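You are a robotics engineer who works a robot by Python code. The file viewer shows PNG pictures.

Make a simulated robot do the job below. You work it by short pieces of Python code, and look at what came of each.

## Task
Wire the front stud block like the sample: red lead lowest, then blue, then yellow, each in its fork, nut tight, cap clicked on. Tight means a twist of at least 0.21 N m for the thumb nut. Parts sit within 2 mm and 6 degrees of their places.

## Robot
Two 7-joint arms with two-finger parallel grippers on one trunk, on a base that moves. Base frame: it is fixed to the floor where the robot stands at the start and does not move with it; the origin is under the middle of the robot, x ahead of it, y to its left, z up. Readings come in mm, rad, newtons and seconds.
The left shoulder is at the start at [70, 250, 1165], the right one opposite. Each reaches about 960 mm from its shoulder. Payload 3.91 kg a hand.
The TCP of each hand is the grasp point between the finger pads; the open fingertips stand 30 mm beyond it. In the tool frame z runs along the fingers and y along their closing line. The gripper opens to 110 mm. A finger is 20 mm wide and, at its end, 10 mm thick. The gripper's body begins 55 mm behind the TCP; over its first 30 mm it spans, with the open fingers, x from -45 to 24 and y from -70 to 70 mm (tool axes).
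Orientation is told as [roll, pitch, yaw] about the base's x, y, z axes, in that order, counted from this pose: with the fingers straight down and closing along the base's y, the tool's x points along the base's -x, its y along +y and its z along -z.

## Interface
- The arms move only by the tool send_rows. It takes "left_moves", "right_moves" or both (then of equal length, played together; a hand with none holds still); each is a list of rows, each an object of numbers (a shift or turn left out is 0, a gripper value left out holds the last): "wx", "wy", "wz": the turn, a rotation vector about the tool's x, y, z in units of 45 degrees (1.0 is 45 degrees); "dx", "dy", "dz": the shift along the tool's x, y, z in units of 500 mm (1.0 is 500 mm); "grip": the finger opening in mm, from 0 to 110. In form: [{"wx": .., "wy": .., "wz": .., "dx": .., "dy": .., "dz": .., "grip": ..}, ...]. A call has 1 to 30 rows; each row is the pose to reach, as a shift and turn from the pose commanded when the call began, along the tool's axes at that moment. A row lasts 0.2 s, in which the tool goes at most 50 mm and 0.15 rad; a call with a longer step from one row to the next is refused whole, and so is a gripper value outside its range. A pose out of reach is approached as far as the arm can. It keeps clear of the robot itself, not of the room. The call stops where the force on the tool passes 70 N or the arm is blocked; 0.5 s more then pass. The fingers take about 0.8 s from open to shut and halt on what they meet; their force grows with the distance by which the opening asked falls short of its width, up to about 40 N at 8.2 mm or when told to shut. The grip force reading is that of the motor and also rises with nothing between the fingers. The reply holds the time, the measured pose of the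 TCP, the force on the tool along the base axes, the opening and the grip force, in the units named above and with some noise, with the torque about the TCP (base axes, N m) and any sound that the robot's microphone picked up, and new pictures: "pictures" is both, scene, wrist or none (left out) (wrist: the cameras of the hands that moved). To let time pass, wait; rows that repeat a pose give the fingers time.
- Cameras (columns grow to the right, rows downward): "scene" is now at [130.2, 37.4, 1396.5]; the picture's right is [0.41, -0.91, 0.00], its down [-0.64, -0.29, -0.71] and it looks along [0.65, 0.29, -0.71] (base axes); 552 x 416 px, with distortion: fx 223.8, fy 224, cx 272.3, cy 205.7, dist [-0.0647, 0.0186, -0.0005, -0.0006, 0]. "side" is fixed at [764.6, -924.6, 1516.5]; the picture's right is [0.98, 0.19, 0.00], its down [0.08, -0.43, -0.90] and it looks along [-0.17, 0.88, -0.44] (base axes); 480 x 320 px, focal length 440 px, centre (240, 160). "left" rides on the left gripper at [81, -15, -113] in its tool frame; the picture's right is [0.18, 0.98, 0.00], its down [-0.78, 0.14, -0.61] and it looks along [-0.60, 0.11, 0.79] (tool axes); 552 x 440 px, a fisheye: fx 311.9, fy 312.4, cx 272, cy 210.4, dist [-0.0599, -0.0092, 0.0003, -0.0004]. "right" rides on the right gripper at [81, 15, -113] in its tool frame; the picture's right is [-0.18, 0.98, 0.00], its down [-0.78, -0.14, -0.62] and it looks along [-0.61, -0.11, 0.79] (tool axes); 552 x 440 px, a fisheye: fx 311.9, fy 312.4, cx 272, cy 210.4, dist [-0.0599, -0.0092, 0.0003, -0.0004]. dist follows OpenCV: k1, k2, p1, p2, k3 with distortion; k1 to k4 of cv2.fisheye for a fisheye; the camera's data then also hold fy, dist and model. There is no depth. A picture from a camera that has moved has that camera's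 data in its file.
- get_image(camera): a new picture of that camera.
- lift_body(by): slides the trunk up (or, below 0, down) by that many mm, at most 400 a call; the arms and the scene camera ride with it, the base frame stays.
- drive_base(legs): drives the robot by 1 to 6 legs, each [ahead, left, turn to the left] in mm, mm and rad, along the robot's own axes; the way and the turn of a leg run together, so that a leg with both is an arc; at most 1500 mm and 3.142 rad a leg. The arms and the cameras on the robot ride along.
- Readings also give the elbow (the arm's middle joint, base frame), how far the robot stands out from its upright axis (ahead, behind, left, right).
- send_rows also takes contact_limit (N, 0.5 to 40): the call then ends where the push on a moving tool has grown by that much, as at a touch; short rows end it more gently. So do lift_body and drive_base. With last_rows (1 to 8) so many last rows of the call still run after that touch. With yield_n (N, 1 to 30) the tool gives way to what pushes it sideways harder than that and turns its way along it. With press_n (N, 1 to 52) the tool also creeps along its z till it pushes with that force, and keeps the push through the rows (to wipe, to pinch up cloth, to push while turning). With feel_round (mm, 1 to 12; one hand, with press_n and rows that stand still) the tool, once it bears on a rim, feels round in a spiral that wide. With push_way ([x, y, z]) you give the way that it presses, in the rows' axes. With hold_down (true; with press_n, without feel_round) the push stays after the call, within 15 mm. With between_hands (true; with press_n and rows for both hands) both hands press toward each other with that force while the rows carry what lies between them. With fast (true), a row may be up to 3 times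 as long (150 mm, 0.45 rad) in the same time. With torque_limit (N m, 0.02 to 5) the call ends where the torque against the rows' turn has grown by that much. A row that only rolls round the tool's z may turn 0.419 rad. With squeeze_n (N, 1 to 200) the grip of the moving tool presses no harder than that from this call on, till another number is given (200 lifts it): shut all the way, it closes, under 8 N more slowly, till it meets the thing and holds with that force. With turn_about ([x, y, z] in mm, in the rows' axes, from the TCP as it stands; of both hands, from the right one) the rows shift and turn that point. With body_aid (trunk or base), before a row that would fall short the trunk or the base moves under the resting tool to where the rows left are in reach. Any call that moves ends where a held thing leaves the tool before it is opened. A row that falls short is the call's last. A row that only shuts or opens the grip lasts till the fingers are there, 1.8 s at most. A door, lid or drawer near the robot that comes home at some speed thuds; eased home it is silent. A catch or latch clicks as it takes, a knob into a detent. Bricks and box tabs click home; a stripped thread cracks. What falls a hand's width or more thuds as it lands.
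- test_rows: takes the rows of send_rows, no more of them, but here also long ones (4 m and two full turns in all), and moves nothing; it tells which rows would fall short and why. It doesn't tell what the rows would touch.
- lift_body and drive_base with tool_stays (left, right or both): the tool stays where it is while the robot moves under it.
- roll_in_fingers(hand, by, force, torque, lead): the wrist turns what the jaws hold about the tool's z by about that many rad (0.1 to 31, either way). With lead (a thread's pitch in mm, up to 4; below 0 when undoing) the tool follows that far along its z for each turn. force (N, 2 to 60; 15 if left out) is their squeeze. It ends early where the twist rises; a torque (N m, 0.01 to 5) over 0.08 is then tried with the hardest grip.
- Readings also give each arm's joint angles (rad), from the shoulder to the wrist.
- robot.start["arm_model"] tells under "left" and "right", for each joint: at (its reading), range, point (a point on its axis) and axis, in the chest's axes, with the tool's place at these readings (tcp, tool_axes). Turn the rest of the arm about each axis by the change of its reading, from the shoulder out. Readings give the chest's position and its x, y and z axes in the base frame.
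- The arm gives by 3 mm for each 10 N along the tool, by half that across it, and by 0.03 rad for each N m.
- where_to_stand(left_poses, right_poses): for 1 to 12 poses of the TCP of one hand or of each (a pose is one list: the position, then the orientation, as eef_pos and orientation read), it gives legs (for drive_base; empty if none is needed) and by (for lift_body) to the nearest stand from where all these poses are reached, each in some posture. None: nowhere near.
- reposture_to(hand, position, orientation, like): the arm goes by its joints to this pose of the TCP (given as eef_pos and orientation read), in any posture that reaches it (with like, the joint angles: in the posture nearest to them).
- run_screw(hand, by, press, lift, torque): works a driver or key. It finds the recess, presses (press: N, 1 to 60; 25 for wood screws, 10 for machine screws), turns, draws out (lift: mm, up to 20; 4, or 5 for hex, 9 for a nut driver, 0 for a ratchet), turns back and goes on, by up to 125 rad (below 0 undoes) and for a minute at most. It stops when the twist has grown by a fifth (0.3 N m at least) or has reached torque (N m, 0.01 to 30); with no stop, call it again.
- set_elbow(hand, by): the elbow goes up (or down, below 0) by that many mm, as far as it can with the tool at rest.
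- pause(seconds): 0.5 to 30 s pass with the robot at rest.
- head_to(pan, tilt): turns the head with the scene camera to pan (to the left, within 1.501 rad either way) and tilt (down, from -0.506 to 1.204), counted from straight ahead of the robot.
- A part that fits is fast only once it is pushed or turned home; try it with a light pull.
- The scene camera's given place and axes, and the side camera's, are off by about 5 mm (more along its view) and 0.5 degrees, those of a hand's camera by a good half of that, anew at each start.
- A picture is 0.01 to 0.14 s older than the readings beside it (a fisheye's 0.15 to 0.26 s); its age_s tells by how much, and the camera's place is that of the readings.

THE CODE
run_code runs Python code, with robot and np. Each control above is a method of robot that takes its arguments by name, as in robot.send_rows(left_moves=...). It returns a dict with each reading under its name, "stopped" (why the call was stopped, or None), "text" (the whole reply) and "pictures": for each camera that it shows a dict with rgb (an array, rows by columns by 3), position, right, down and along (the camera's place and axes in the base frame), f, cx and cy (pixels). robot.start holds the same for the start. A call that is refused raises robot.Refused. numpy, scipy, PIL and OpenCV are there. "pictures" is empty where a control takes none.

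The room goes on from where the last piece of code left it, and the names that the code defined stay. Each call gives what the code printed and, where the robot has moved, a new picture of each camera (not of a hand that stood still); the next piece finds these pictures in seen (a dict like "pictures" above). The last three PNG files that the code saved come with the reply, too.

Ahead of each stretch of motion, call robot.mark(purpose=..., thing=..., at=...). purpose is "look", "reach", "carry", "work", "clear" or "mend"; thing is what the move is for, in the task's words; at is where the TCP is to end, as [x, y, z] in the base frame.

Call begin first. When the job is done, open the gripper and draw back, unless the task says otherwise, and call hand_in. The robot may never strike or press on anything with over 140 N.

Request:
begin()

```text
The code runs in /workdir/runs/start0.
time_s: 0.0
left_eef_pos: [380.8, 467.6, 1146.4]
left_orientation: [-0.001, 0.001, -0.001]
left_wrist_force: [-0.1, 0.9, 0.1]
left_ft_torque: [-0.01, -0.01, 0.0]
left_finger_gap: 110.1
left_grasp_force: 0.0
left_joint angles: [0.051, 1.639, 0.424, 2.117, 1.888, -1.932, 0.616]
left_elbow: [85.8, 646.8, 1199.8]
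right_eef_pos: [343.9, 43.7, 1200.3]
right_orientation: [0.0, 0.002, 0.0]
right_wrist_force: [-0.2, -0.1, -0.4]
right_ft_torque: [0.02, -0.03, -0.01]
right_finger_gap: 110.1
right_grasp_force: 0.1
right_joint angles: [2.276, 0.241, -1.58, 1.974, -0.876, 1.459, -1.452]
right_elbow: [371.5, -325.4, 1420.3]
trunk travel left (down, up): [-600.0, 340.0]
robot x, y, heading: [2.1, 1.5, -0.004]
stands out: [450.0, 290.0, 725.0, 383.0]
chest position: [3.3, 2.1, 1164.8]
chest axes: [[1.0, 0.0, -0.0026], [0.0, 1.0, -0.0018], [0.0026, 0.0018, 1.0]]
head pan, tilt: [0.428, 0.78]
at 0 s; pictures: scene, right, left, side
```

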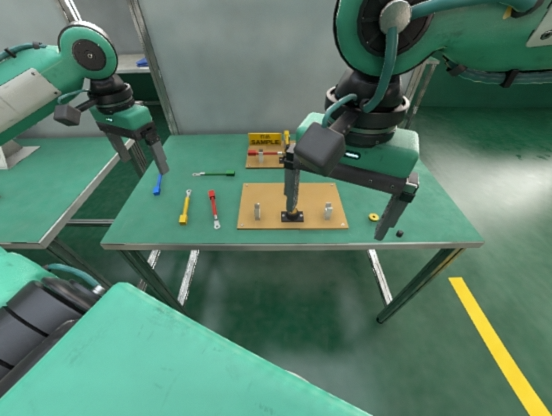

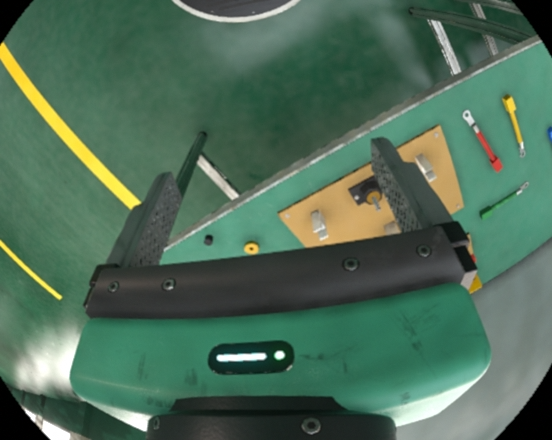

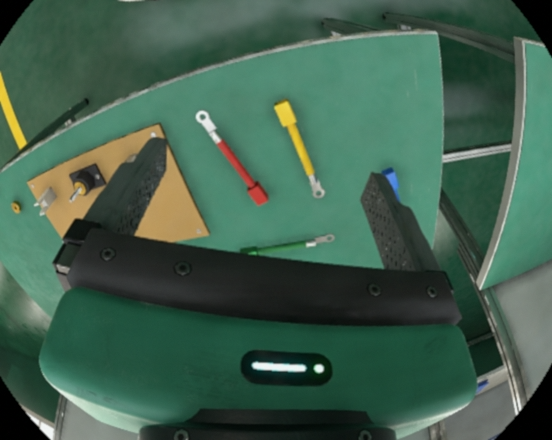

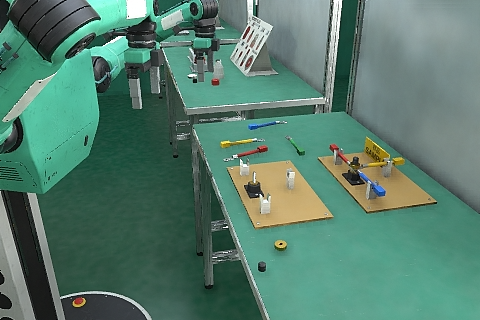

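```python
from PIL import Image
import cv2, json
print(robot.start.keys())
P=robot.start['pictures']
for k,v in P.items():
    print(k,{a:(b if a!='rgb' else b.shape) for a,b in v.items()})
def crop(pic,box,scale,name):
    rgb=pic['rgb'] if isinstance(pic,dict) else pic
    im=Image.fromarray(np.asarray(rgb).astype(np.uint8)).crop(box)
    im=im.resize((int(im.width*scale),int(im.height*scale)),Image.BICUBIC); im.save(name)
crop(P['side'],(200,100,460,290),5,'a.png')
crop(P['scene'],(140,120,420,260),5,'b.png')
crop(P['left'],(0,80,420,280),3.3,'c.png')
print(robot.start['arm_model'])
print([m for m in dir(robot) if not m.startswith('_')])
```

```text
dict_keys(['stopped', 'text', 'time_s', 'left_eef_pos', 'left_orientation', 'left_wrist_force', 'left_ft_torque', 'left_finger_gap', 'left_grasp_force', 'left_joint angles', 'left_elbow', 'right_eef_pos', 'right_orientation', 'right_wrist_force', 'right_ft_torque', 'right_finger_gap', 'right_grasp_force', 'right_joint angles', 'right_elbow', 'trunk travel left (down, up)', 'robot x, y, heading', 'stands out', 'chest position', 'chest axes', 'head pan, tilt', 'pictures', 'arm_model'])
scene {'position': array([ 130.2,   37.4, 1396.5]), 'right': array([ 4.143e-01, -9.102e-01,  6.000e-04]), 'down': array([-0.642 , -0.2926, -0.7087]), 'along': array([ 0.6452,  0.2932, -0.7055]), 'f': 223.8, 'cx': 272.3, 'cy': 205.7, 'fy': 224.0, 'dist': array([-0.0647,  0.0186, -0.0005, -0.0006,  0.    ]), 'model': 'radial', 'age_s': 0.107, 'rgb': (416, 552, 3)}
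right {'position': array([ 264.4,   60.2, 1314.5]), 'right': array([1.764e-01, 9.843e-01, 3.000e-04]), 'down': array([ 0.7773, -0.1396,  0.6135]), 'along': array([ 0.6039, -0.108 , -0.7897]), 'f': 311.9, 'cx': 272.0, 'cy': 210.4, 'fy': 312.4, 'dist': array([-0.0599, -0.0092,  0.0003, -0.0004]), 'model': 'fisheye', 'age_s': 0.228, 'rgb': (440, 552, 3)}
left {'position': array([ 299. ,  453.3, 1257.9]), 'right': array([-1.785e-01,  9.839e-01, -6.000e-04]), 'down': array([0.7756, 0.1411, 0.6153]), 'along': array([ 0.6055,  0.1093, -0.7883]), 'f': 311.9, 'cx': 272.0, 'cy': 210.4, 'fy': 312.4, 'dist': array([-0.0599, -0.0092,  0.0003, -0.0004]), 'model': 'fisheye', 'age_s': 0.169, 'rgb': (440, 552, 3)}
side {'position': array([ 764.6, -924.6, 1516.5]), 'right': array([0.9824, 0.187 , 0.    ]), 'down': array([ 0.0823, -0.4326, -0.8978]), 'along': array([-0.1679,  0.882 , -0.4403]), 'f': 439.6, 'cx': 240.0, 'cy': 160.0, 'age_s': 0.129, 'rgb': (320, 480, 3)}
{'left': {'at': [0.05009, 1.63852, 0.42324, 2.11639, 1.88862, -1.93156, 0.61593], 'range': [[-1.15192, 2.96706], [-0.40143, 2.56563], [-2.56563, 2.56563], [0.03491, 2.51327], [-2.86234, 2.86234], [-2.00713, 2.00713], [-3.00197, 3.00197]], 'point': [[66.9, 172.3, 0.8], [66.9, 247.9, 1.0], [66.5, 367.6, 9.3], [83.3, 646.4, 37.8], [182.6, 598.9, 85.8], [374.3, 462.6, 175.1], [374.5, 462.7, 120.1]], 'axis': [[0.0, -1.0, -0.0018], [0.9986, -0.0001, 0.0528], [0.0036, -0.9976, -0.0694], [0.4582, 0.0633, -0.8866], [-0.7617, 0.5421, -0.355], [-0.5784, -0.8158, -0.0046], [-0.0044, -0.0025, 1.0]], 'slides': [False, False, False, False, False, False, False], 'tcp': [375.1, 463.0, -14.9], 'tool_axes': [[-1.0, 0.0008, -0.0044], [0.0008, 1.0, 0.0025], [0.0044, 0.0025, -1.0]]}, 'right': {'at': [2.27626, 0.24033, -1.57882, 1.97397, -0.87598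, 1.45892, -1.45176], 'range': [[-1.15192, 2.96706], [-0.40143, 2.56563], [-2.56563, 2.56563], [0.03491, 2.51327], [-2.86234, 2.86234], [-2.00713, 2.00713], [-3.00197, 3.00197]], 'point': [[66.9, -176.5, 0.2], [66.9, -252.1, 0.1], [155.5, -280.8, 75.8], [365.8, -328.3, 255.5], [366.8, -208.3, 255.4], [337.0, 40.1, 227.9], [337.2, 40.2, 172.9]], 'axis': [[0.0, -1.0, -0.0018], [0.6503, 0.0014, -0.7597], [0.7378, -0.2391, 0.6312], [-0.6489, 0.0064, 0.7609], [-0.1184, 0.9869, -0.1092], [-0.9928, -0.1195, -0.0041], [0.0038, 0.0029, -1.0]], 'slides': [False, False, False, False, False, False, False], 'tcp': [337.8, 40.6, 37.9], 'tool_axes': [[-1.0, -0.0008, -0.0038], [-0.0008, 1.0, 0.0029], [0.0038, 0.0029, -1.0]]}}
['Refused', 'start']
at 0 s; pictures: a.png, b.png, c.png
```

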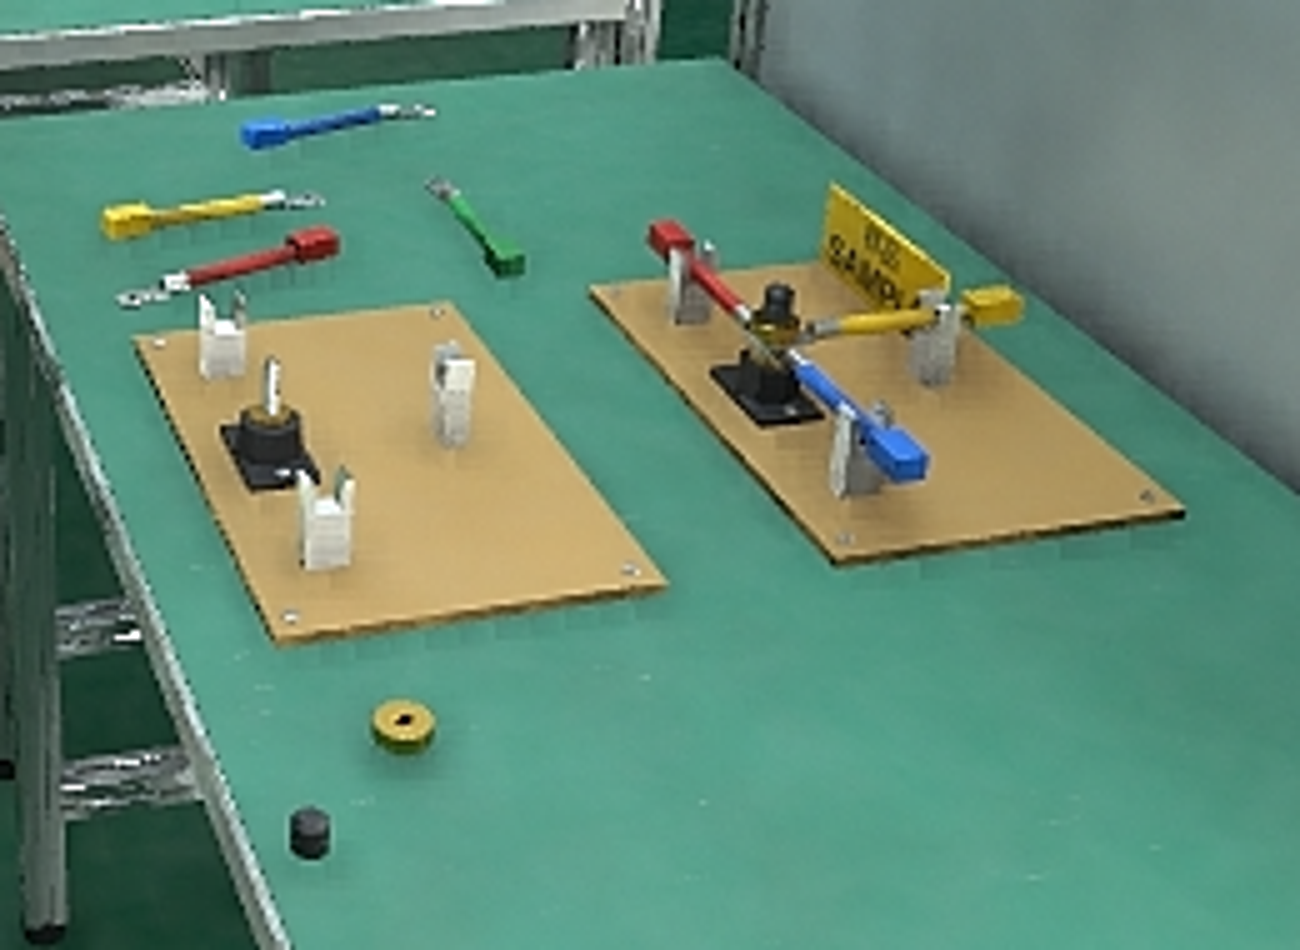

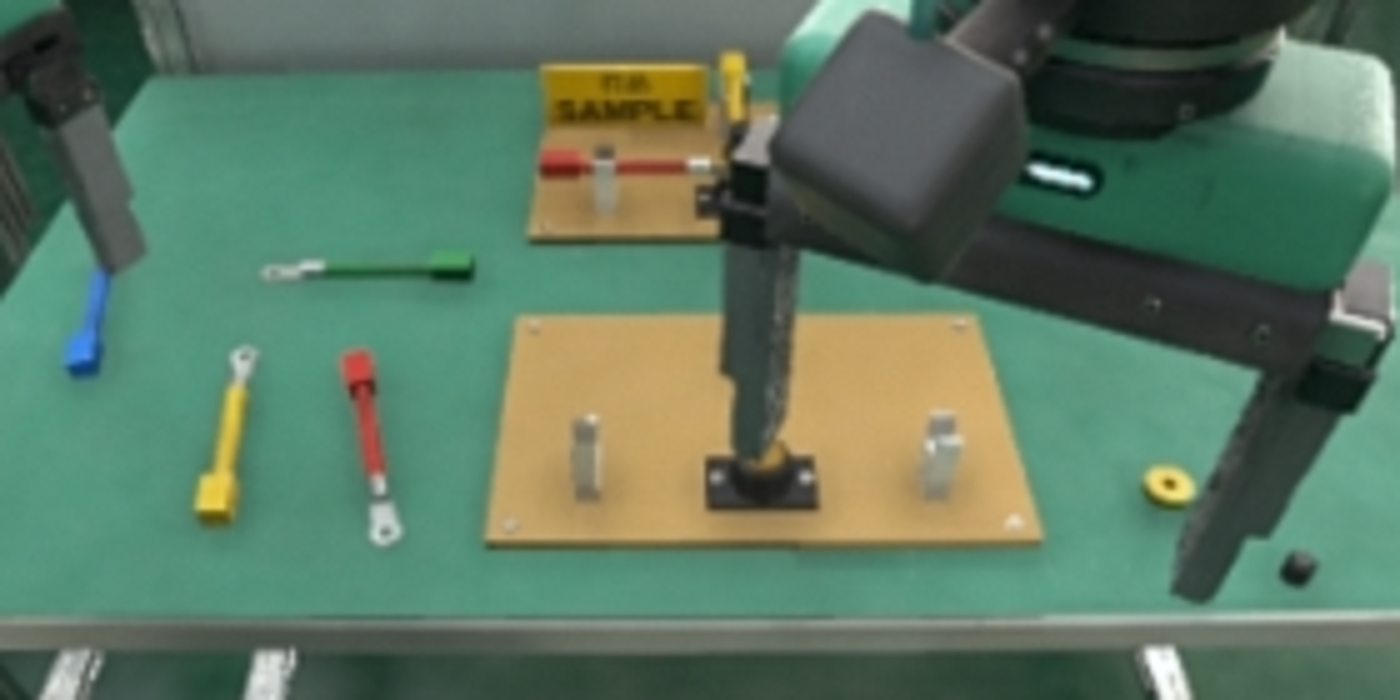

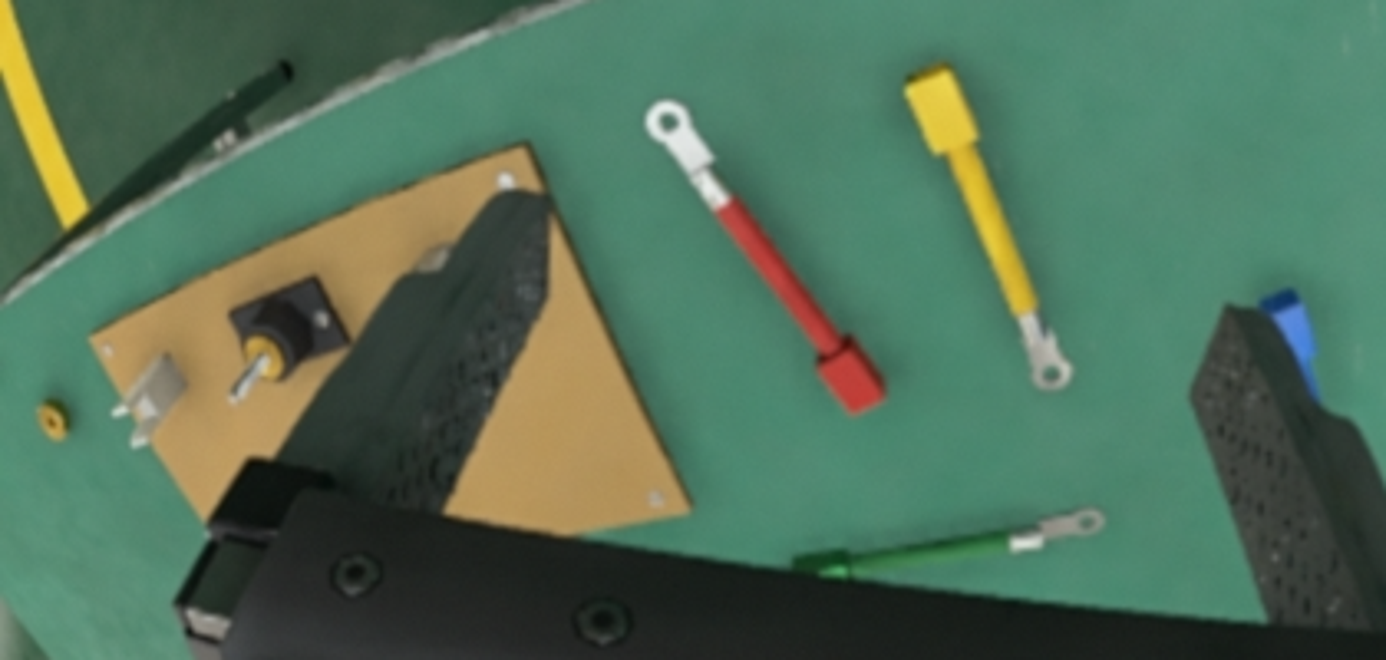

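```python
from scipy.spatial.transform import Rotation as Rot
from scipy.optimize import least_squares
np.set_printoptions(precision=2,suppress=True,linewidth=160)
def camR(p):
    M=np.array([p['right'],p['down'],p['along']],float).T
    U,S,Vt=np.linalg.svd(M); return U@Vt
def Kof(p): return np.array([[p['f'],0,p['cx']],[0,p.get('fy',p['f']),p['cy']],[0,0,1.]])
def ray(p,uv):
    uv=np.array(uv,float).reshape(-1,1,2)
    m=p.get('model')
    if m=='fisheye': n=cv2.fisheye.undistortPoints(uv,Kof(p),np.array(p['dist'],float))
    elif m: n=cv2.undistortPoints(uv,Kof(p),np.array(p['dist'],float))
    else: n=cv2.undistortPoints(uv,Kof(p),None)
    n=n.reshape(-1,2); d=np.c_[n,np.ones(len(n))]@camR(p).T
    d/=np.linalg.norm(d,axis=1)[:,None]
    return d[0] if len(d)==1 else d
def proj(p,X):
    X=np.array(X,float); one=X.ndim==1
    c=(X.reshape(-1,3)-p['position'])@camR(p)
    m=p.get('model')
    if m=='fisheye':
        r=np.hypot(c[:,0],c[:,1])+1e-12; th=np.arctan2(r,c[:,2]); k=p['dist']
        td=th*(1+k[0]*th**2+k[1]*th**4+k[2]*th**6+k[3]*th**8)
        uv=np.c_[p['f']*td*c[:,0]/r+p['cx'],p['fy']*td*c[:,1]/r+p['cy']]
    else:
        uv=cv2.projectPoints(c,np.zeros(3),np.zeros(3),Kof(p),np.array(p['dist'],float) if m else None)[0].reshape(-1,2)
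    return uv[0] if one else uv
def onz(p,uv,z):
    d=ray(p,uv); o=np.array(p['position'])
    return o+d*((z-o[2])/d[...,2])[...,None] if d.ndim>1 else o+d*(z-o[2])/d[2]
def tri(*obs):
    A=np.zeros((3,3));b=np.zeros(3);L=[]
    for p,uv in obs:
        d=ray(p,uv);M=np.eye(3)-np.outer(d,d);A+=M;b+=M@p['position'];L.append((M,p['position']))
    X=np.linalg.solve(A,b)
    return X,np.array([np.linalg.norm(M@(X-o)) for M,o in L])
def snap(cam,n=6):
    ps=[]
    for i in range(n):
        r=robot.get_image(camera=cam); ps.append(r['pictures'][cam])
    p=dict(ps[-1]); p['rgb']=np.mean([q['rgb'].astype(float) for q in ps],0)
    for k in ('position','right','down','along'): p[k]=np.mean([q[k] for q in ps],0)
    p['reply']={k:v for k,v in r.items() if k!='pictures'}
    return p
S0={c:snap(c,8) for c in ('scene','side','left','right')}
print(S0['left']['reply'])
for c in S0: print(c,S0[c]['position'], np.abs(S0[c]['rgb']-P[c]['rgb']).mean())
crop(S0['side'],(200,100,460,290),5,'a.png')
crop(S0['right'],(180,80,552,300),4,'b.png')
crop(S0['side'],(310,125,440,220),10,'c.png')
```

```text
{'stopped': None, 'text': 'taken', 'taken': ''}
scene [ 130.2   37.4 1396.5] 0.6563113300120773
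side [ 764.6 -924.6 1516.5] 0.6632131618923611
left [ 299.   453.3 1257.9] 7.313514218269653
right [ 264.4   60.2 1314.5] 9.553990482268336
at 0 s; pictures: a.png, b.png, c.png
```

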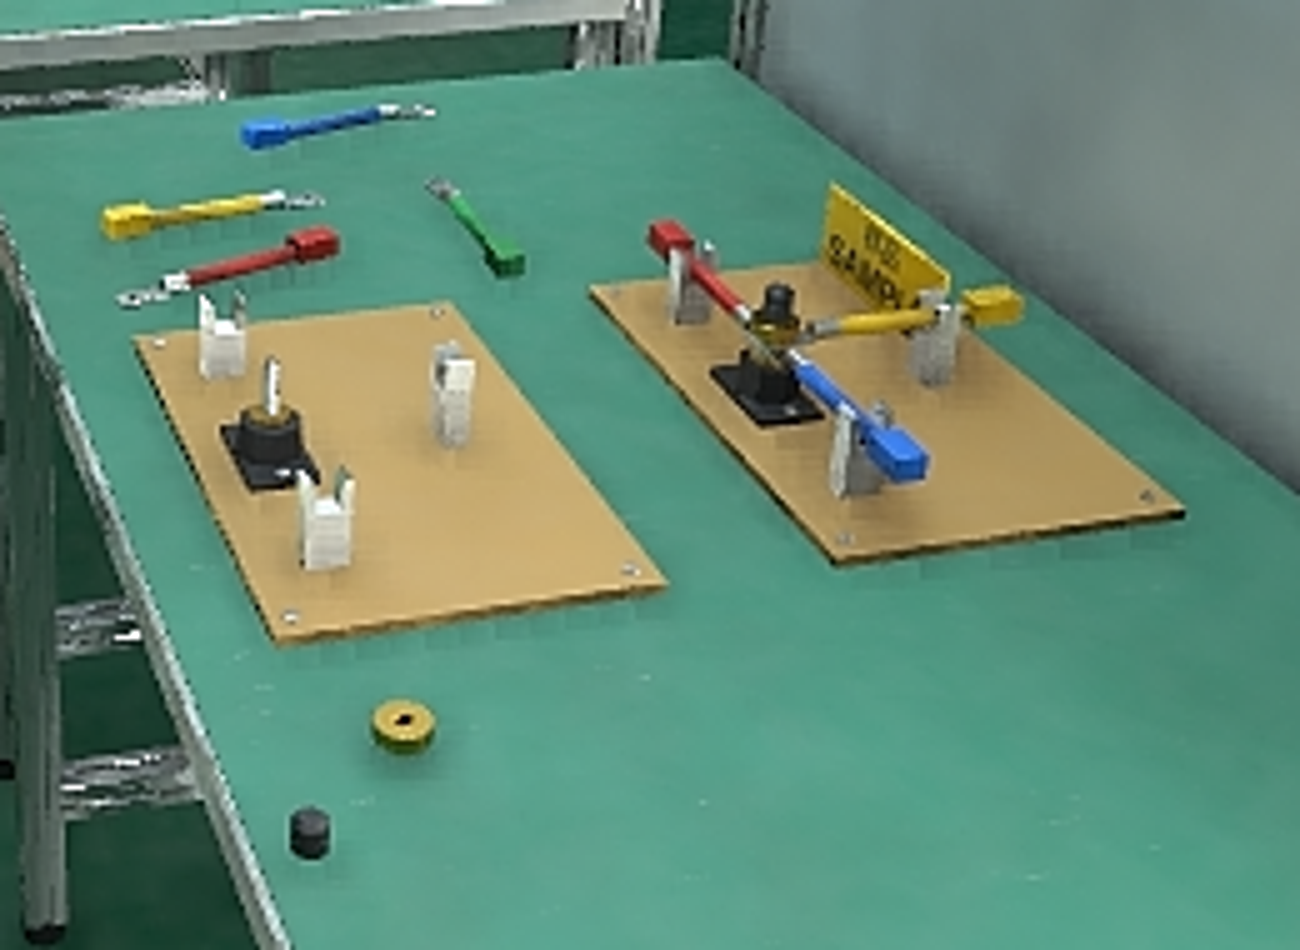

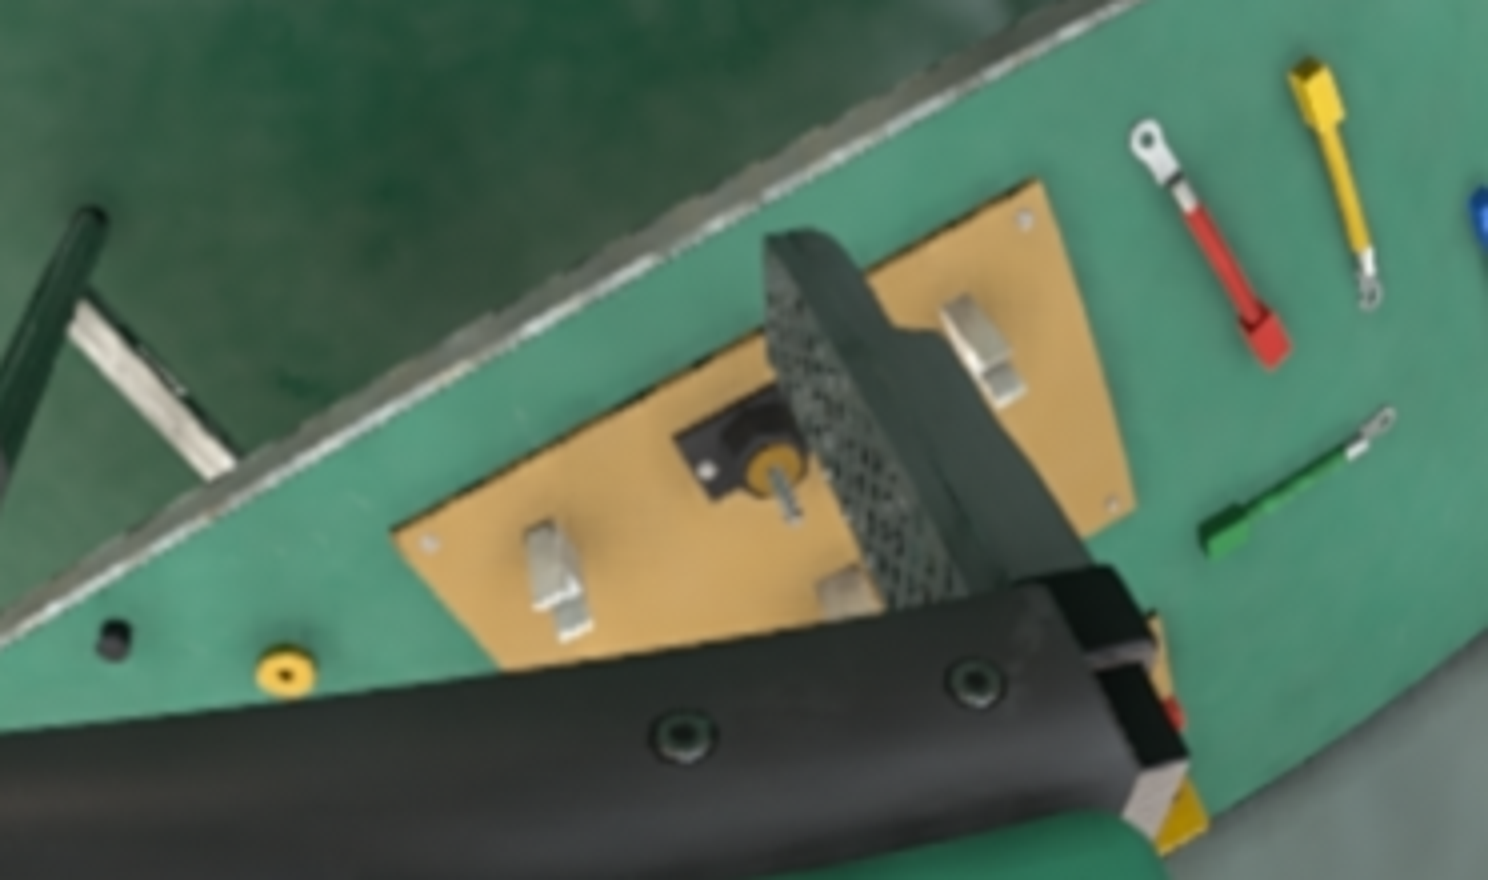

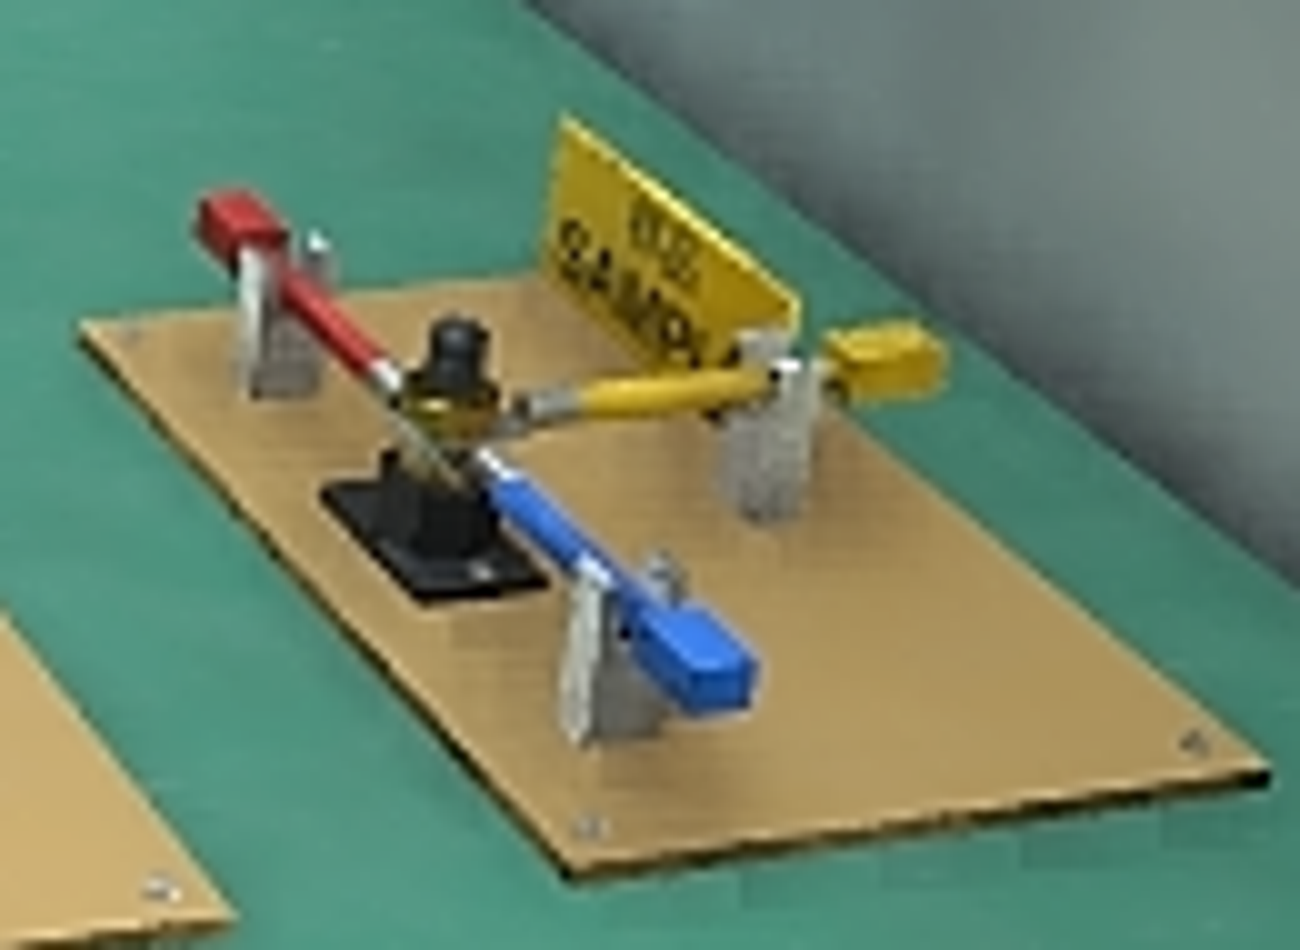

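```python
def U(box,s,xy): return (box[0]+xy[0]/s-0.5, box[1]+xy[1]/s-0.5)
B={'side':((200,100),5),'scene':((140,120),5),'left':((0,80),3.3),'right':((180,80),4)}
pts={'FL':dict(side=(160,343),scene=(511,525),left=(506,180),right=(1024,219)),
'FR':dict(side=(291,617),scene=(1014,521),left=(108,350),right=(430,543)),
'BL':dict(side=(437,313),scene=(534,326),left=(656,498),right=(1112,503)),
'BR':dict(side=(630,570),scene=(960,324)),
'redring':dict(side=(133,298),scene=(385,531),left=(667,121),right=(1147,139)),
'yelring':dict(side=(312,200),scene=(245,355),left=(1051,373),right=(1369,294)),
'grnring':dict(side=(435,185),scene=(274,272),left=(1088,521),right=(1384,418)),
'nut':dict(side=(404,719),scene=(1169,484),left=(51,421),right=(286,675)),
'studtop':dict(side=(272,358),left=(234,398),right=(794,517)),
'studbase':dict(side=(272,414),left=(263,358),right=(775,470)),
'cap':dict(side=(310,818),scene=(1302,565),right=(114,646)),
'redblk':dict(side=(313,236),scene=(357,366),left=(853,378),right=(1269,341)),
'yelblk':dict(side=(127,212),scene=(215,492),left=(942,111),right=(1318,98)),
'blublk':dict(side=(264,126),scene=(82,350)),
}
obs0={k:{c:U(*B[c],xy) for c,xy in v.items()} for k,v in pts.items()}
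W={}
for k,v in obs0.items():
    X,e=tri(*[(S0[c],uv) for c,uv in v.items()]); W[k]=X
    s=''
    if 'left' in v and 'right' in v: s=tri(*[(S0[c],v[c]) for c in('left','right')])
    print(k,X,e,s)
```

```text
FL [498.32 311.58 863.88] [4.23 3.48 3.36 4.13] (array([497.17, 311.38, 858.62]), array([0.19, 0.19]))
FR [629.09  24.33 864.05] [1.85 4.72 3.03 3.27] (array([626.  ,  23.87, 863.06]), array([0.2, 0.2]))
BL [670.9  390.33 864.25] [3.04 4.67 2.66 4.94] (array([668.9 , 389.87, 860.89]), array([1.11, 1.11]))
BR [805.17 101.91 867.24] [2.4 2.4] 
redring [464.36 382.85 859.02] [4.47 3.43 3.21 4.83] (array([463.04, 382.93, 852.93]), array([0.43, 0.43]))
yelring [560.48 573.12 858.18] [3.92 4.68 2.09 6.5 ] (array([560.19, 575.19, 851.22]), array([2.05, 2.05]))
grnring [649.24 618.28 858.9 ] [3.1  5.39 2.17 6.12] (array([649.26, 620.89, 852.89]), array([2.15, 2.15]))
nut [695.96 -60.3  869.9 ] [2.87 4.65 4.4  3.21] (array([690.02, -58.75, 870.99]), array([0.37, 0.37]))
studtop [591.04 181.47 928.2 ] [5.07 1.57 3.61] (array([590.59, 179.91, 925.23]), array([0.76, 0.76]))
studbase [591.77 181.06 893.18] [4.13 1.7  2.55] (array([589.91, 180.18, 892.49]), array([0.55, 0.55]))
cap [ 663.48 -142.    869.99] [1.77 3.11 4.3 ] 
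redblk [574.24 479.68 870.57] [4.63 4.55 4.08 5.42] (array([574.72, 481.06, 862.5 ]), array([0.26, 0.26]))
yelblk [437.27 492.18 871.62] [5.03 3.95 3.78 6.98] (array([438.45, 496.24, 858.3 ]), array([0.65, 0.65]))
blublk [508.8  673.07 876.44] [2.02 2.02]
at 0 s; pictures: none, as the robot has not moved
```

```python
def ortho(p,c,z,half,res,ang=0.,grid=None):
    # picture up = direction ang (deg), picture right = ang-90
    a=np.radians(ang); up=np.array([np.cos(a),np.sin(a)]); rt=np.array([np.sin(a),-np.cos(a)])
    w,h=int(2*half[0]/res),int(2*half[1]/res)
    gx,gy=np.meshgrid((np.arange(w)+.5)*res-half[0],half[1]-(np.arange(h)+.5)*res)
    XY=np.array(c[:2])+gx[...,None]*rt+gy[...,None]*up
    uv=proj(p,np.c_[XY.reshape(-1,2),np.full(w*h,z)]).reshape(h,w,2).astype(np.float32)
    im=cv2.remap(np.asarray(p['rgb']).astype(np.float32),uv[...,0],uv[...,1],cv2.INTER_CUBIC)
    im=np.clip(im,0,255).astype(np.uint8)
    if grid:
        for g in np.arange(-(half[0]//grid)*grid,half[0],grid):
            for k in np.arange(-(half[1]//grid)*grid,half[1],grid):
                cv2.circle(im,(int((g+half[0])/res),int((half[1]-k)/res)),2 if (g or k) else 4,(255,0,255),-1)
    return im
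a=ortho(S0['left'],(540,560),856,(250,150),0.36,0,50)
Image.fromarray(a).save('a.png')
a=ortho(S0['side'],(540,560),864,(250,150),0.5,0,50)
Image.fromarray(a).save('b.png')
crop(S0['left'],(40,110,480,320),3.3,'c.png')
for n,xy in dict(bring=(425,111),bblk=(264,130),yring=(312,200),yblk=(127,216)).items():
    print(n,onz(S0['side'],U(*B['side'],xy),861 if 'ring' in n else 872))
```

```text
bring [627.71 774.47 861.  ]
bblk [508.69 680.53 872.  ]
yring [562.6  574.83 861.  ]
yblk [438.57 495.83 872.  ]
at 0 s; pictures: a.png, b.png, c.png
```

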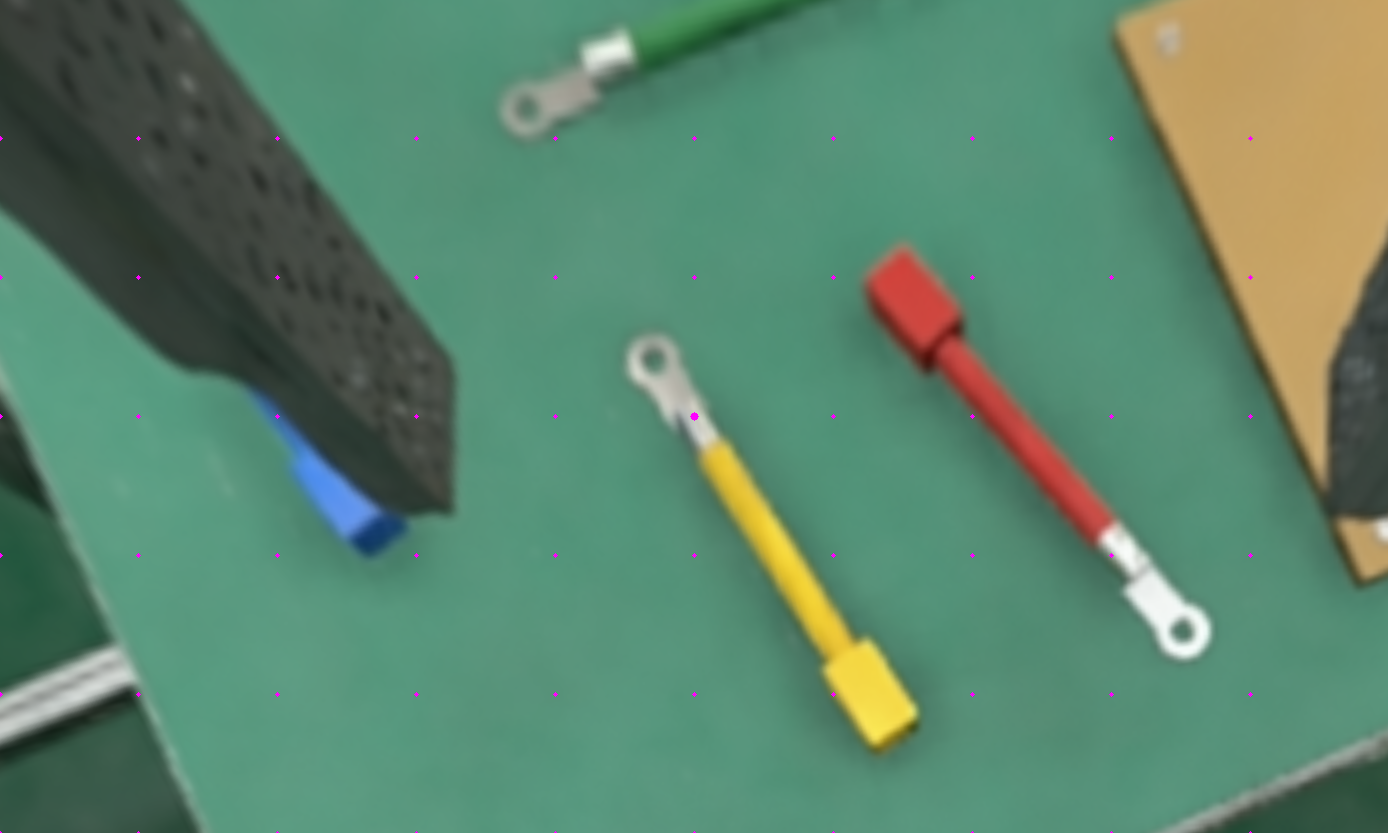

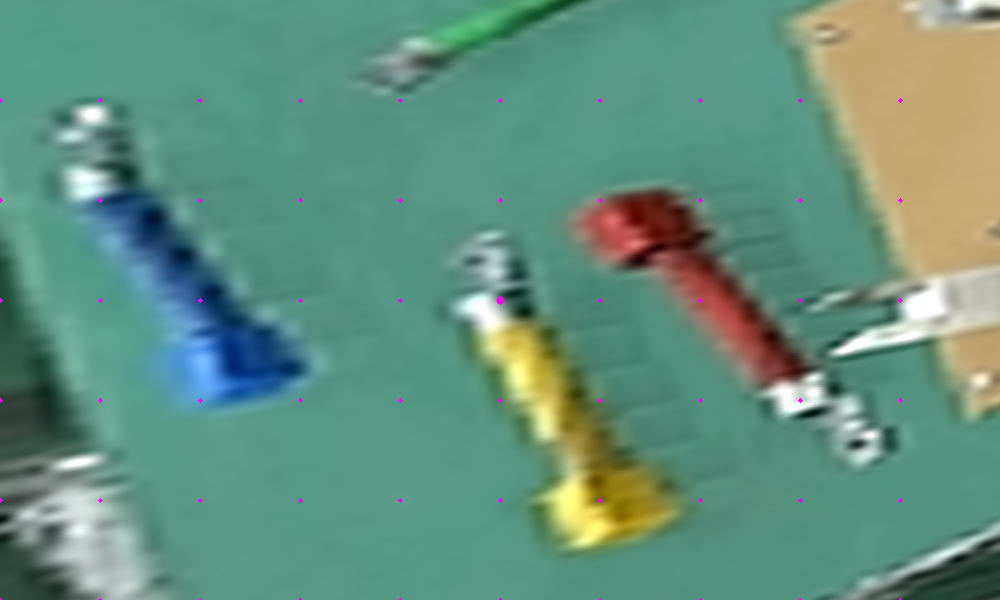

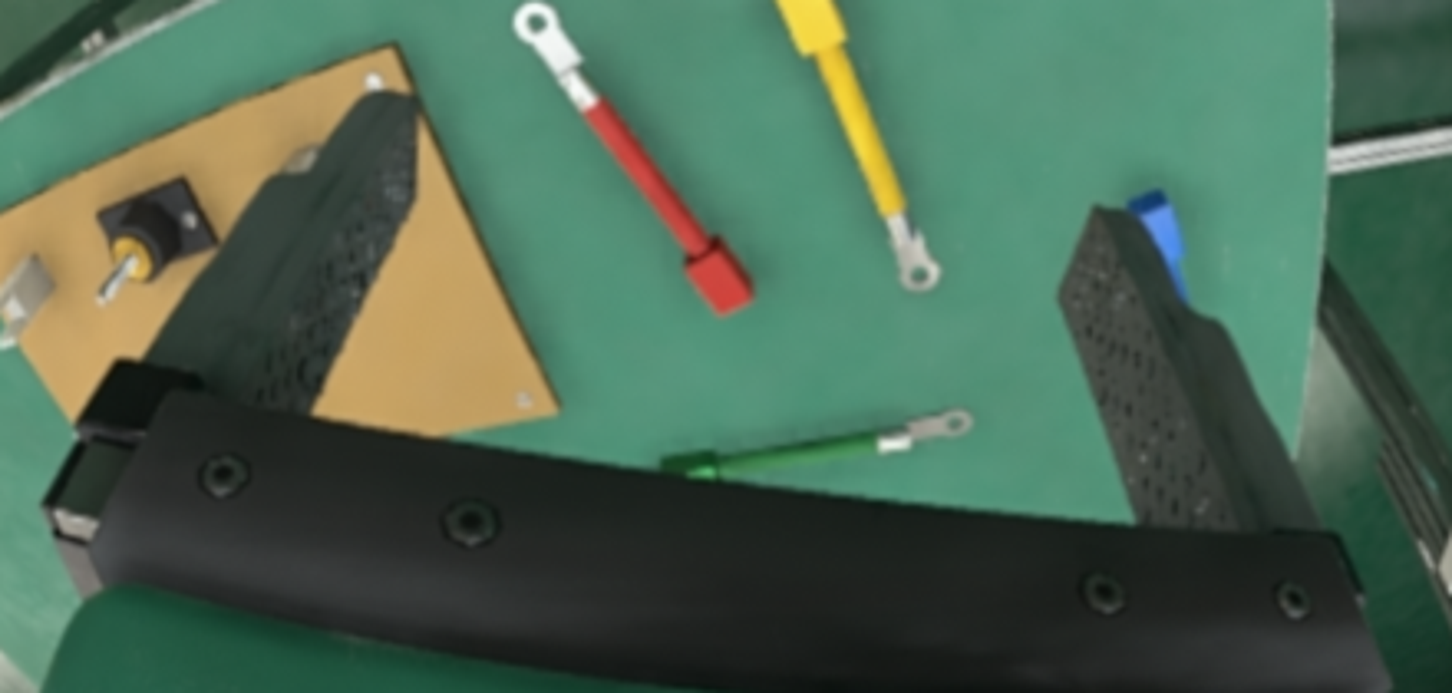

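```python
from scipy.interpolate import PchipInterpolator, CubicSpline
R0=np.diag([-1.,1,-1])
def Rof(o): return Rot.from_euler('xyz',o).as_matrix()@R0
def Ryaw(deg): return Rof([0,0,np.radians(deg)])
def eul(R): return Rot.from_matrix(R@R0.T).as_euler('xyz')
ST=dict(robot.start)
def upd(r):
    for k,v in r.items():
        if k!='pictures': ST[k]=v
    return r
def pose(h): return np.array(ST[h+'_eef_pos'],float),Rof(ST[h+'_orientation'])
def row(p0,Rr0,p,R,g=None):
    d=Rr0.T@(np.array(p)-p0)/500; w=Rot.from_matrix(Rr0.T@R).as_rotvec()/(np.pi/4)
    r=dict(dx=d[0],dy=d[1],dz=d[2],wx=w[0],wy=w[1],wz=w[2]); r={k:float(v) for k,v in r.items()}
    if g is not None: r['grip']=float(g)
    return r
def show(h,r=None):
    r=r or ST
    print(h,'t',r.get('time_s'),'pos',r[h+'_eef_pos'],'ori',np.degrees(r[h+'_orientation']),'F',r[h+'_wrist_force'],'T',r[h+'_ft_torque'],'gap',r[h+'_finger_gap'],'gf',r[h+'_grasp_force'],'stop',r.get('stopped'))
    print('   q',r[h+'_joint angles'],'elbow',r[h+'_elbow'])
def bez(C,t):
    C=[np.array(c,float) for c in C]; t=np.asarray(t)[:,None]
    Q=[np.tile(c,(len(t),1)) for c in C]
    while len(Q)>1: Q=[(1-t)*a+t*b for a,b in zip(Q[:-1],Q[1:])]
    return Q[0]
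def plan(p0,Ra,ctrl,Rb,turn=None,rot=(0,1),vmax=42,wmax=0.135,nmin=3,ramp=2.5):
    # Bezier path from p0 over ctrl (last = goal); turn = wanted yaw change in deg (picks the way round)
    t=np.linspace(0,1,601); Pp=bez([p0]+list(ctrl),t)
    ea,eb=eul(Ra),eul(Rb); dy=(eb[2]-ea[2]+np.pi)%(2*np.pi)-np.pi
    if turn is not None: dy+=2*np.pi*np.round((np.radians(turn)-dy)/(2*np.pi))
    eb=np.array([eb[0],eb[1],ea[2]+dy])
    u=np.clip((t-rot[0])/(rot[1]-rot[0]),0,1)
    if rot!=(0,1): u=u*u*(3-2*u)
    E=ea+(eb-ea)*u[:,None]
    c=np.r_[0,np.cumsum(np.maximum(np.linalg.norm(np.diff(Pp,axis=0),axis=1)/vmax,np.linalg.norm(np.diff(E,axis=0),axis=1)/wmax)+1e-9)]
    n=max(nmin,1)
    while True:
        k=np.arange(n)+.5; v=np.minimum(1,np.minimum(k,n-k)/ramp)
        if v.sum()>=c[-1]: break
        n+=1
    s=np.cumsum(v)/v.sum()*c[-1]
    return [(np.array([np.interp(x,c,Pp[:,i]) for i in range(3)]),Rof([np.interp(x,c,E[:,i]) for i in range(3)])) for x in s]
def dirv(deg): return np.array([np.cos(np.radians(deg)),np.sin(np.radians(deg)),0])
stud=np.array([590.3,180.1,892.])
p0,Ra=pose('left')
G=78
seq=[(np.array([463,383.5,885])+G*dirv(41),41),(stud+G*dirv(114.5)+[0,0,80],114.5),(stud+G*dirv(114.5)+[0,0,30],114.5),([560,400,1000],30),([560,550,1000],-60),(np.array([626,772,885])+G*dirv(-143),-143),([600,400,1000],-100),(stud+G*dirv(-65.5)+[0,0,80],-65.5),(stud+G*dirv(-65.5)+[0,0,30],-65.5),([550,350,1000],-110),(np.array([560,575,885])+G*dirv(-147),-147),([570,400,1000],-60),(stud+G*dirv(24.5)+[0,0,30],24.5)]
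r=robot.test_rows(left_moves=[row(p0,Ra,p,Ryaw(y)) for p,y in seq[:11]]); print(r['text'])
```

```text
left hand would fall short: row 8, 9, 10 (row 8: joint 1, 2 at its end (1 is at the shoulder); short by 82.0 mm and 0.175 rad; another posture of the arm reaches the last pose; with body_aid the robot looks for a place from which the rows are in reach)
at 0 s; pictures: scene, side
```

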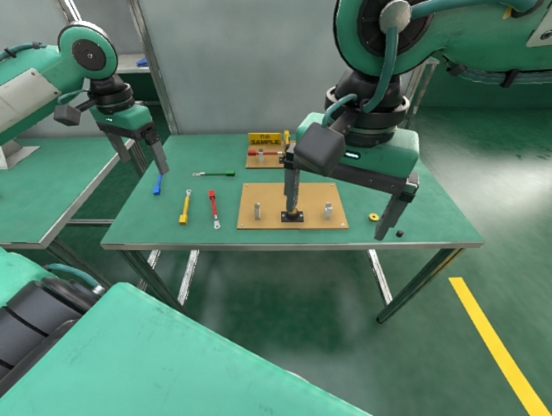

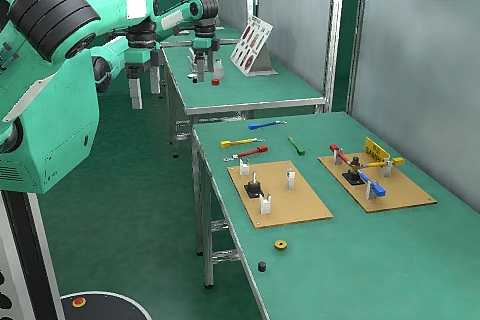

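```python
AM=robot.start['arm_model']
def fk(h,q,chest=None,axes=None):
    m=AM[h]; R=np.eye(3); t=np.zeros(3); pts=[]; axs=[]
    for i in range(7):
        p=R@np.array(m['point'][i])+t; a=R@np.array(m['axis'][i]); a/=np.linalg.norm(a); pts.append(p); axs.append(a)
        Q=Rot.from_rotvec(a*(q[i]-m['at'][i])).as_matrix()
        R=Q@R; t=Q@(t-p)+p
    C=np.array(ST['chest axes'] if axes is None else axes).T; c=np.array(ST['chest position'] if chest is None else chest)
    return C@(R@np.array(m['tcp'])+t)+c, C@R@np.array(m['tool_axes']).T, np.array(pts)@C.T+c, np.array(axs)@C.T
def ik(h,p,R,q0,chest=None,axes=None,w=0.5):
    lo,hi=np.array(AM[h]['range']).T
    def f(q):
        a,b,_,_=fk(h,q,chest,axes)
        return np.r_[a-p,200*Rot.from_matrix(b.T@R).as_rotvec(),w*(q-q0)]
    s=least_squares(f,np.clip(q0,lo+1e-3,hi-1e-3),bounds=(lo,hi)); return s.x,np.linalg.norm(s.fun[:6])
print(fk('left',ST['left_joint angles'])[:3])
q=np.array(ST['left_joint angles']); pp=p0; yy=0
for p,y in seq:
    for u in np.linspace(0,1,9)[1:]:
        q,e=ik('left',pp+(np.array(p)-pp)*u,Ryaw(yy+(y-yy)*u),q)
    pp=np.array(p);yy=y
    print(pp,y,q,round(e,1),fk('left',q)[2][3])
for idx in ([7,8],[4,5,6,7,8],[0,1,2,3,7,8],[4,10,11,12]):
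    print(idx,robot.test_rows(left_moves=[row(p0,Ra,seq[i][0],Ryaw(seq[i][1])) for i in idx])['text'])
```

```text
(array([ 378.29,  465.07, 1148.65]), array([[-1.,  0.,  0.],
       [ 0.,  1.,  0.],
       [-0.,  0., -1.]]), array([[  70.2 ,  174.4 , 1165.12],
       [  70.2 ,  250.  , 1165.18],
       [  69.81,  369.71, 1173.32],
       [  86.65,  648.55, 1201.44],
       [ 185.97,  601.04, 1249.39],
       [ 377.68,  464.73, 1338.65],
       [ 377.82,  464.81, 1283.65]]))
[521.87 434.67 885.  ] 41 [-0.92  2.12  0.44  1.85  1.78 -0.96  1.29] 0.0 [ 254.46  585.81 1282.32]
[557.95 251.08 972.  ] 114.5 [-0.85  2.57  0.55  1.88  2.08 -0.93  2.82] 0.0 [ 338.72  459.17 1376.34]
[557.95 251.08 922.  ] 114.5 [-0.96  2.57  0.56  1.87  1.98 -0.86  2.87] 0.0 [ 359.97  459.09 1346.18]
[ 560  400 1000] 30 [-0.84  2.17  0.64  1.79  1.91 -1.22  1.1 ] 0.0 [ 255.71  574.   1310.26]
[ 560  550 1000] -60 [-0.87  1.95  0.7   1.56  1.82 -1.38 -0.81] 0.0 [ 201.8   616.99 1257.02]
[563.71 725.06 885.  ] -143 [-1.15  2.03  0.52  1.03  2.12 -1.13 -2.81] 0.0 [ 246.96  604.47 1224.76]
[ 600  400 1000] -100 [-0.8   2.37  0.44  1.65  2.13 -1.07 -1.32] 0.0 [ 292.79  521.88 1357.47]
[622.65 109.12 972.  ] -65.5 [-1.15  2.57  1.02  1.76  1.87 -1.05 -0.11] 50.1 [ 389.47  453.65 1295.74]
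[622.65 109.12 922.  ] -65.5 [-1.15  2.57  0.91  1.8   1.84 -0.9  -0.1 ] 65.2 [ 389.58  454.71 1293.82]
[ 550  350 1000] -110 [-0.98  2.16  0.86  1.87  1.82 -1.3  -1.19] 0.0 [ 271.36  575.14 1284.6 ]
[494.58 532.52 885.  ] -147 [-1.05  1.78  0.73  1.78  1.61 -1.22 -2.2 ] 0.0 [ 162.39  638.18 1200.55]
[ 570  400 1000] -60 [-0.96  2.13  0.81  1.76  1.84 -1.3  -0.46] 0.0 [ 260.86  582.24 1282.27]
[661.28 212.45 922.  ] 24.5 [-1.15  2.57  0.81  1.6   1.95 -0.98  1.22] 27.9 [ 389.54  455.81 1292.14]
[7, 8] left hand would fall short: row 1, 2 (row 1: joint 1, 2 at its end (1 is at the shoulder); short by 68.0 mm and 0.175 rad; another posture of the arm reaches the last pose; with body_aid the robot looks for a place from which the rows are in reach)
[4, 5, 6, 7, 8] left hand would fall short: row 4, 5 (row 4: joint 1, 2 at its end (1 is at the shoulder); short by 80.0 mm and 0.175 rad; another posture of the arm reaches the last pose; with body_aid the robot looks for a place from which the rows are in reach)
[0, 1, 2, 3, 7, 8] left hand would fall short: row 5, 6 (row 5: joint 1, 2 at its end (1 is at the shoulder); short by 74.0 mm and 0.401 rad; another posture of the arm reaches the last pose; with body_aid the robot looks for a place from which the rows are in reach)
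[4, 10, 11, 12] left hand would fall short: row 4 (row 4: joint 1, 2 at its end (1 is at the shoulder); short by 38.0 mm and 0.227 rad; another posture of the arm reaches the last pose; with body_aid the robot looks for a place from which the rows are in reach)
at 0 s; pictures: scene, side
```

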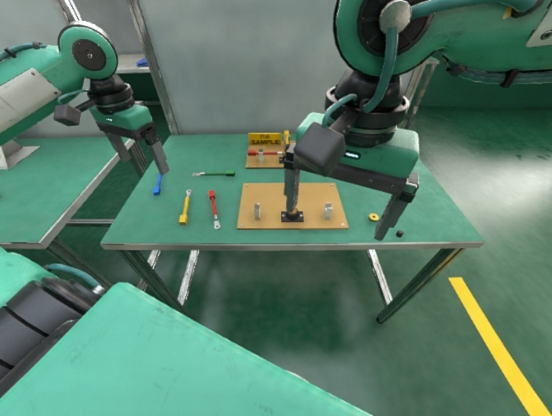

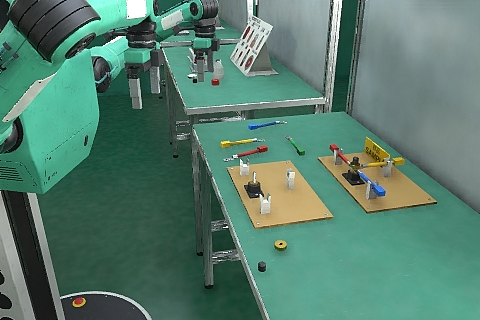

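```python
lo,hi=np.array(AM['left']['range']).T
def ikm(h,p,R,q0,w=0.5,wm=3):
    lo,hi=np.array(AM[h]['range']).T
    def f(q):
        a,b,_,_=fk(h,q)
        return np.r_[a-p,200*Rot.from_matrix(b.T@R).as_rotvec(),w*(q-q0),wm*np.maximum(0,0.4-(hi-q)),wm*np.maximum(0,0.4-(q-lo))]
    s=least_squares(f,np.clip(q0,lo+1e-3,hi-1e-3),bounds=(lo,hi)); return s.x,np.linalg.norm(s.fun[:6])
def chain(q,sq):
    pp,yy=np.array(sq[0][0]),sq[0][1]
    for p,y in sq:
        for u in np.linspace(0,1,7)[1:]:
            q,e=ikm('left',pp+(np.array(p)-pp)*u,Ryaw(yy+(y-yy)*u),q)
        pp=np.array(p);yy=y
        print(pp,y,q,round(e,1),fk('left',q)[2][3])
key=[seq[i] for i in (0,2,5,8,10,12)]
print('A'); chain(np.array([1.5,1.0,-1.8,1.85,1.4,-1.3,1.29]),key)
key2=[(p,y) for (p,_),y in zip(key,(41,114.5,217,294.5,213,24.5))]
print('B'); chain(np.array([1.5,1.0,-1.8,1.85,1.4-np.pi,1.3,1.29-np.pi]),key2)
print(robot.where_to_stand(left_poses=[list(map(float,p))+[0,0,float(np.radians(y))] for p,y in key])['text'])
```

```text
A
[521.87 434.67 885.  ] 41 [ 1.54  1.25 -1.77  1.85  1.5  -1.35  1.32] 0.0 [ 213.86  623.77 1156.88]
[557.95 251.08 922.  ] 114.5 [ 1.27  0.87 -1.32  1.87  1.39 -1.64  2.96] 0.0 [ 331.78  543.75 1089.73]
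[563.71 725.06 885.  ] -143 [ 1.27  1.25 -1.39  1.02  1.54 -1.44 -2.72] 0.0 [ 211.16  622.79 1125.49]
[622.65 109.12 922.  ] -65.5 [ 1.38  0.5  -1.44  1.57  1.41 -1.61 -0.08] 0.0 [ 425.64  422.74 1100.24]
[494.58 532.52 885.  ] -147 [ 1.29  1.42 -1.49  1.77  1.49 -1.39 -2.2 ] 0.0 [ 147.58  642.42 1144.23]
[661.28 212.45 922.  ] 24.5 [ 1.37  0.64 -1.4   1.49  1.4  -1.61  1.26] 0.0 [ 397.24  472.27 1101.65]
B
[521.87 434.67 885.  ] 41 [ 1.54  1.25 -1.77  1.85 -1.64  1.35 -1.82] 0.0 [ 213.84  623.78 1156.88]
[557.95 251.08 922.  ] 114.5 [ 1.57  0.88 -1.71  1.87 -1.61  1.44 -0.15] 0.0 [ 339.67  546.27 1162.34]
[563.71 725.06 885.  ] 217 [ 1.49  1.25 -1.72  1.02 -1.47  1.36  0.42] 0.0 [ 215.5   622.92 1150.02]
[622.65 109.12 922.  ] 294.5 [ 1.17  0.44 -1.12  1.57 -1.95  1.82  3.  ] 0.0 [ 413.57  403.06 1027.1 ]
[494.58 532.52 885.  ] 213 [ 1.19  1.42 -1.38  1.77 -1.66  1.4   0.94] 0.0 [ 146.49  642.31 1138.81]
[661.28 212.45 922.  ] 24.5 [ 1.42  0.64 -1.47  1.49 -1.69  1.57 -1.88] 0.0 [ 398.64  473.88 1116.19]
legs: [[75.0, 75.0, 0.0]]
by: 0.0
at 0 s; pictures: scene, side
```

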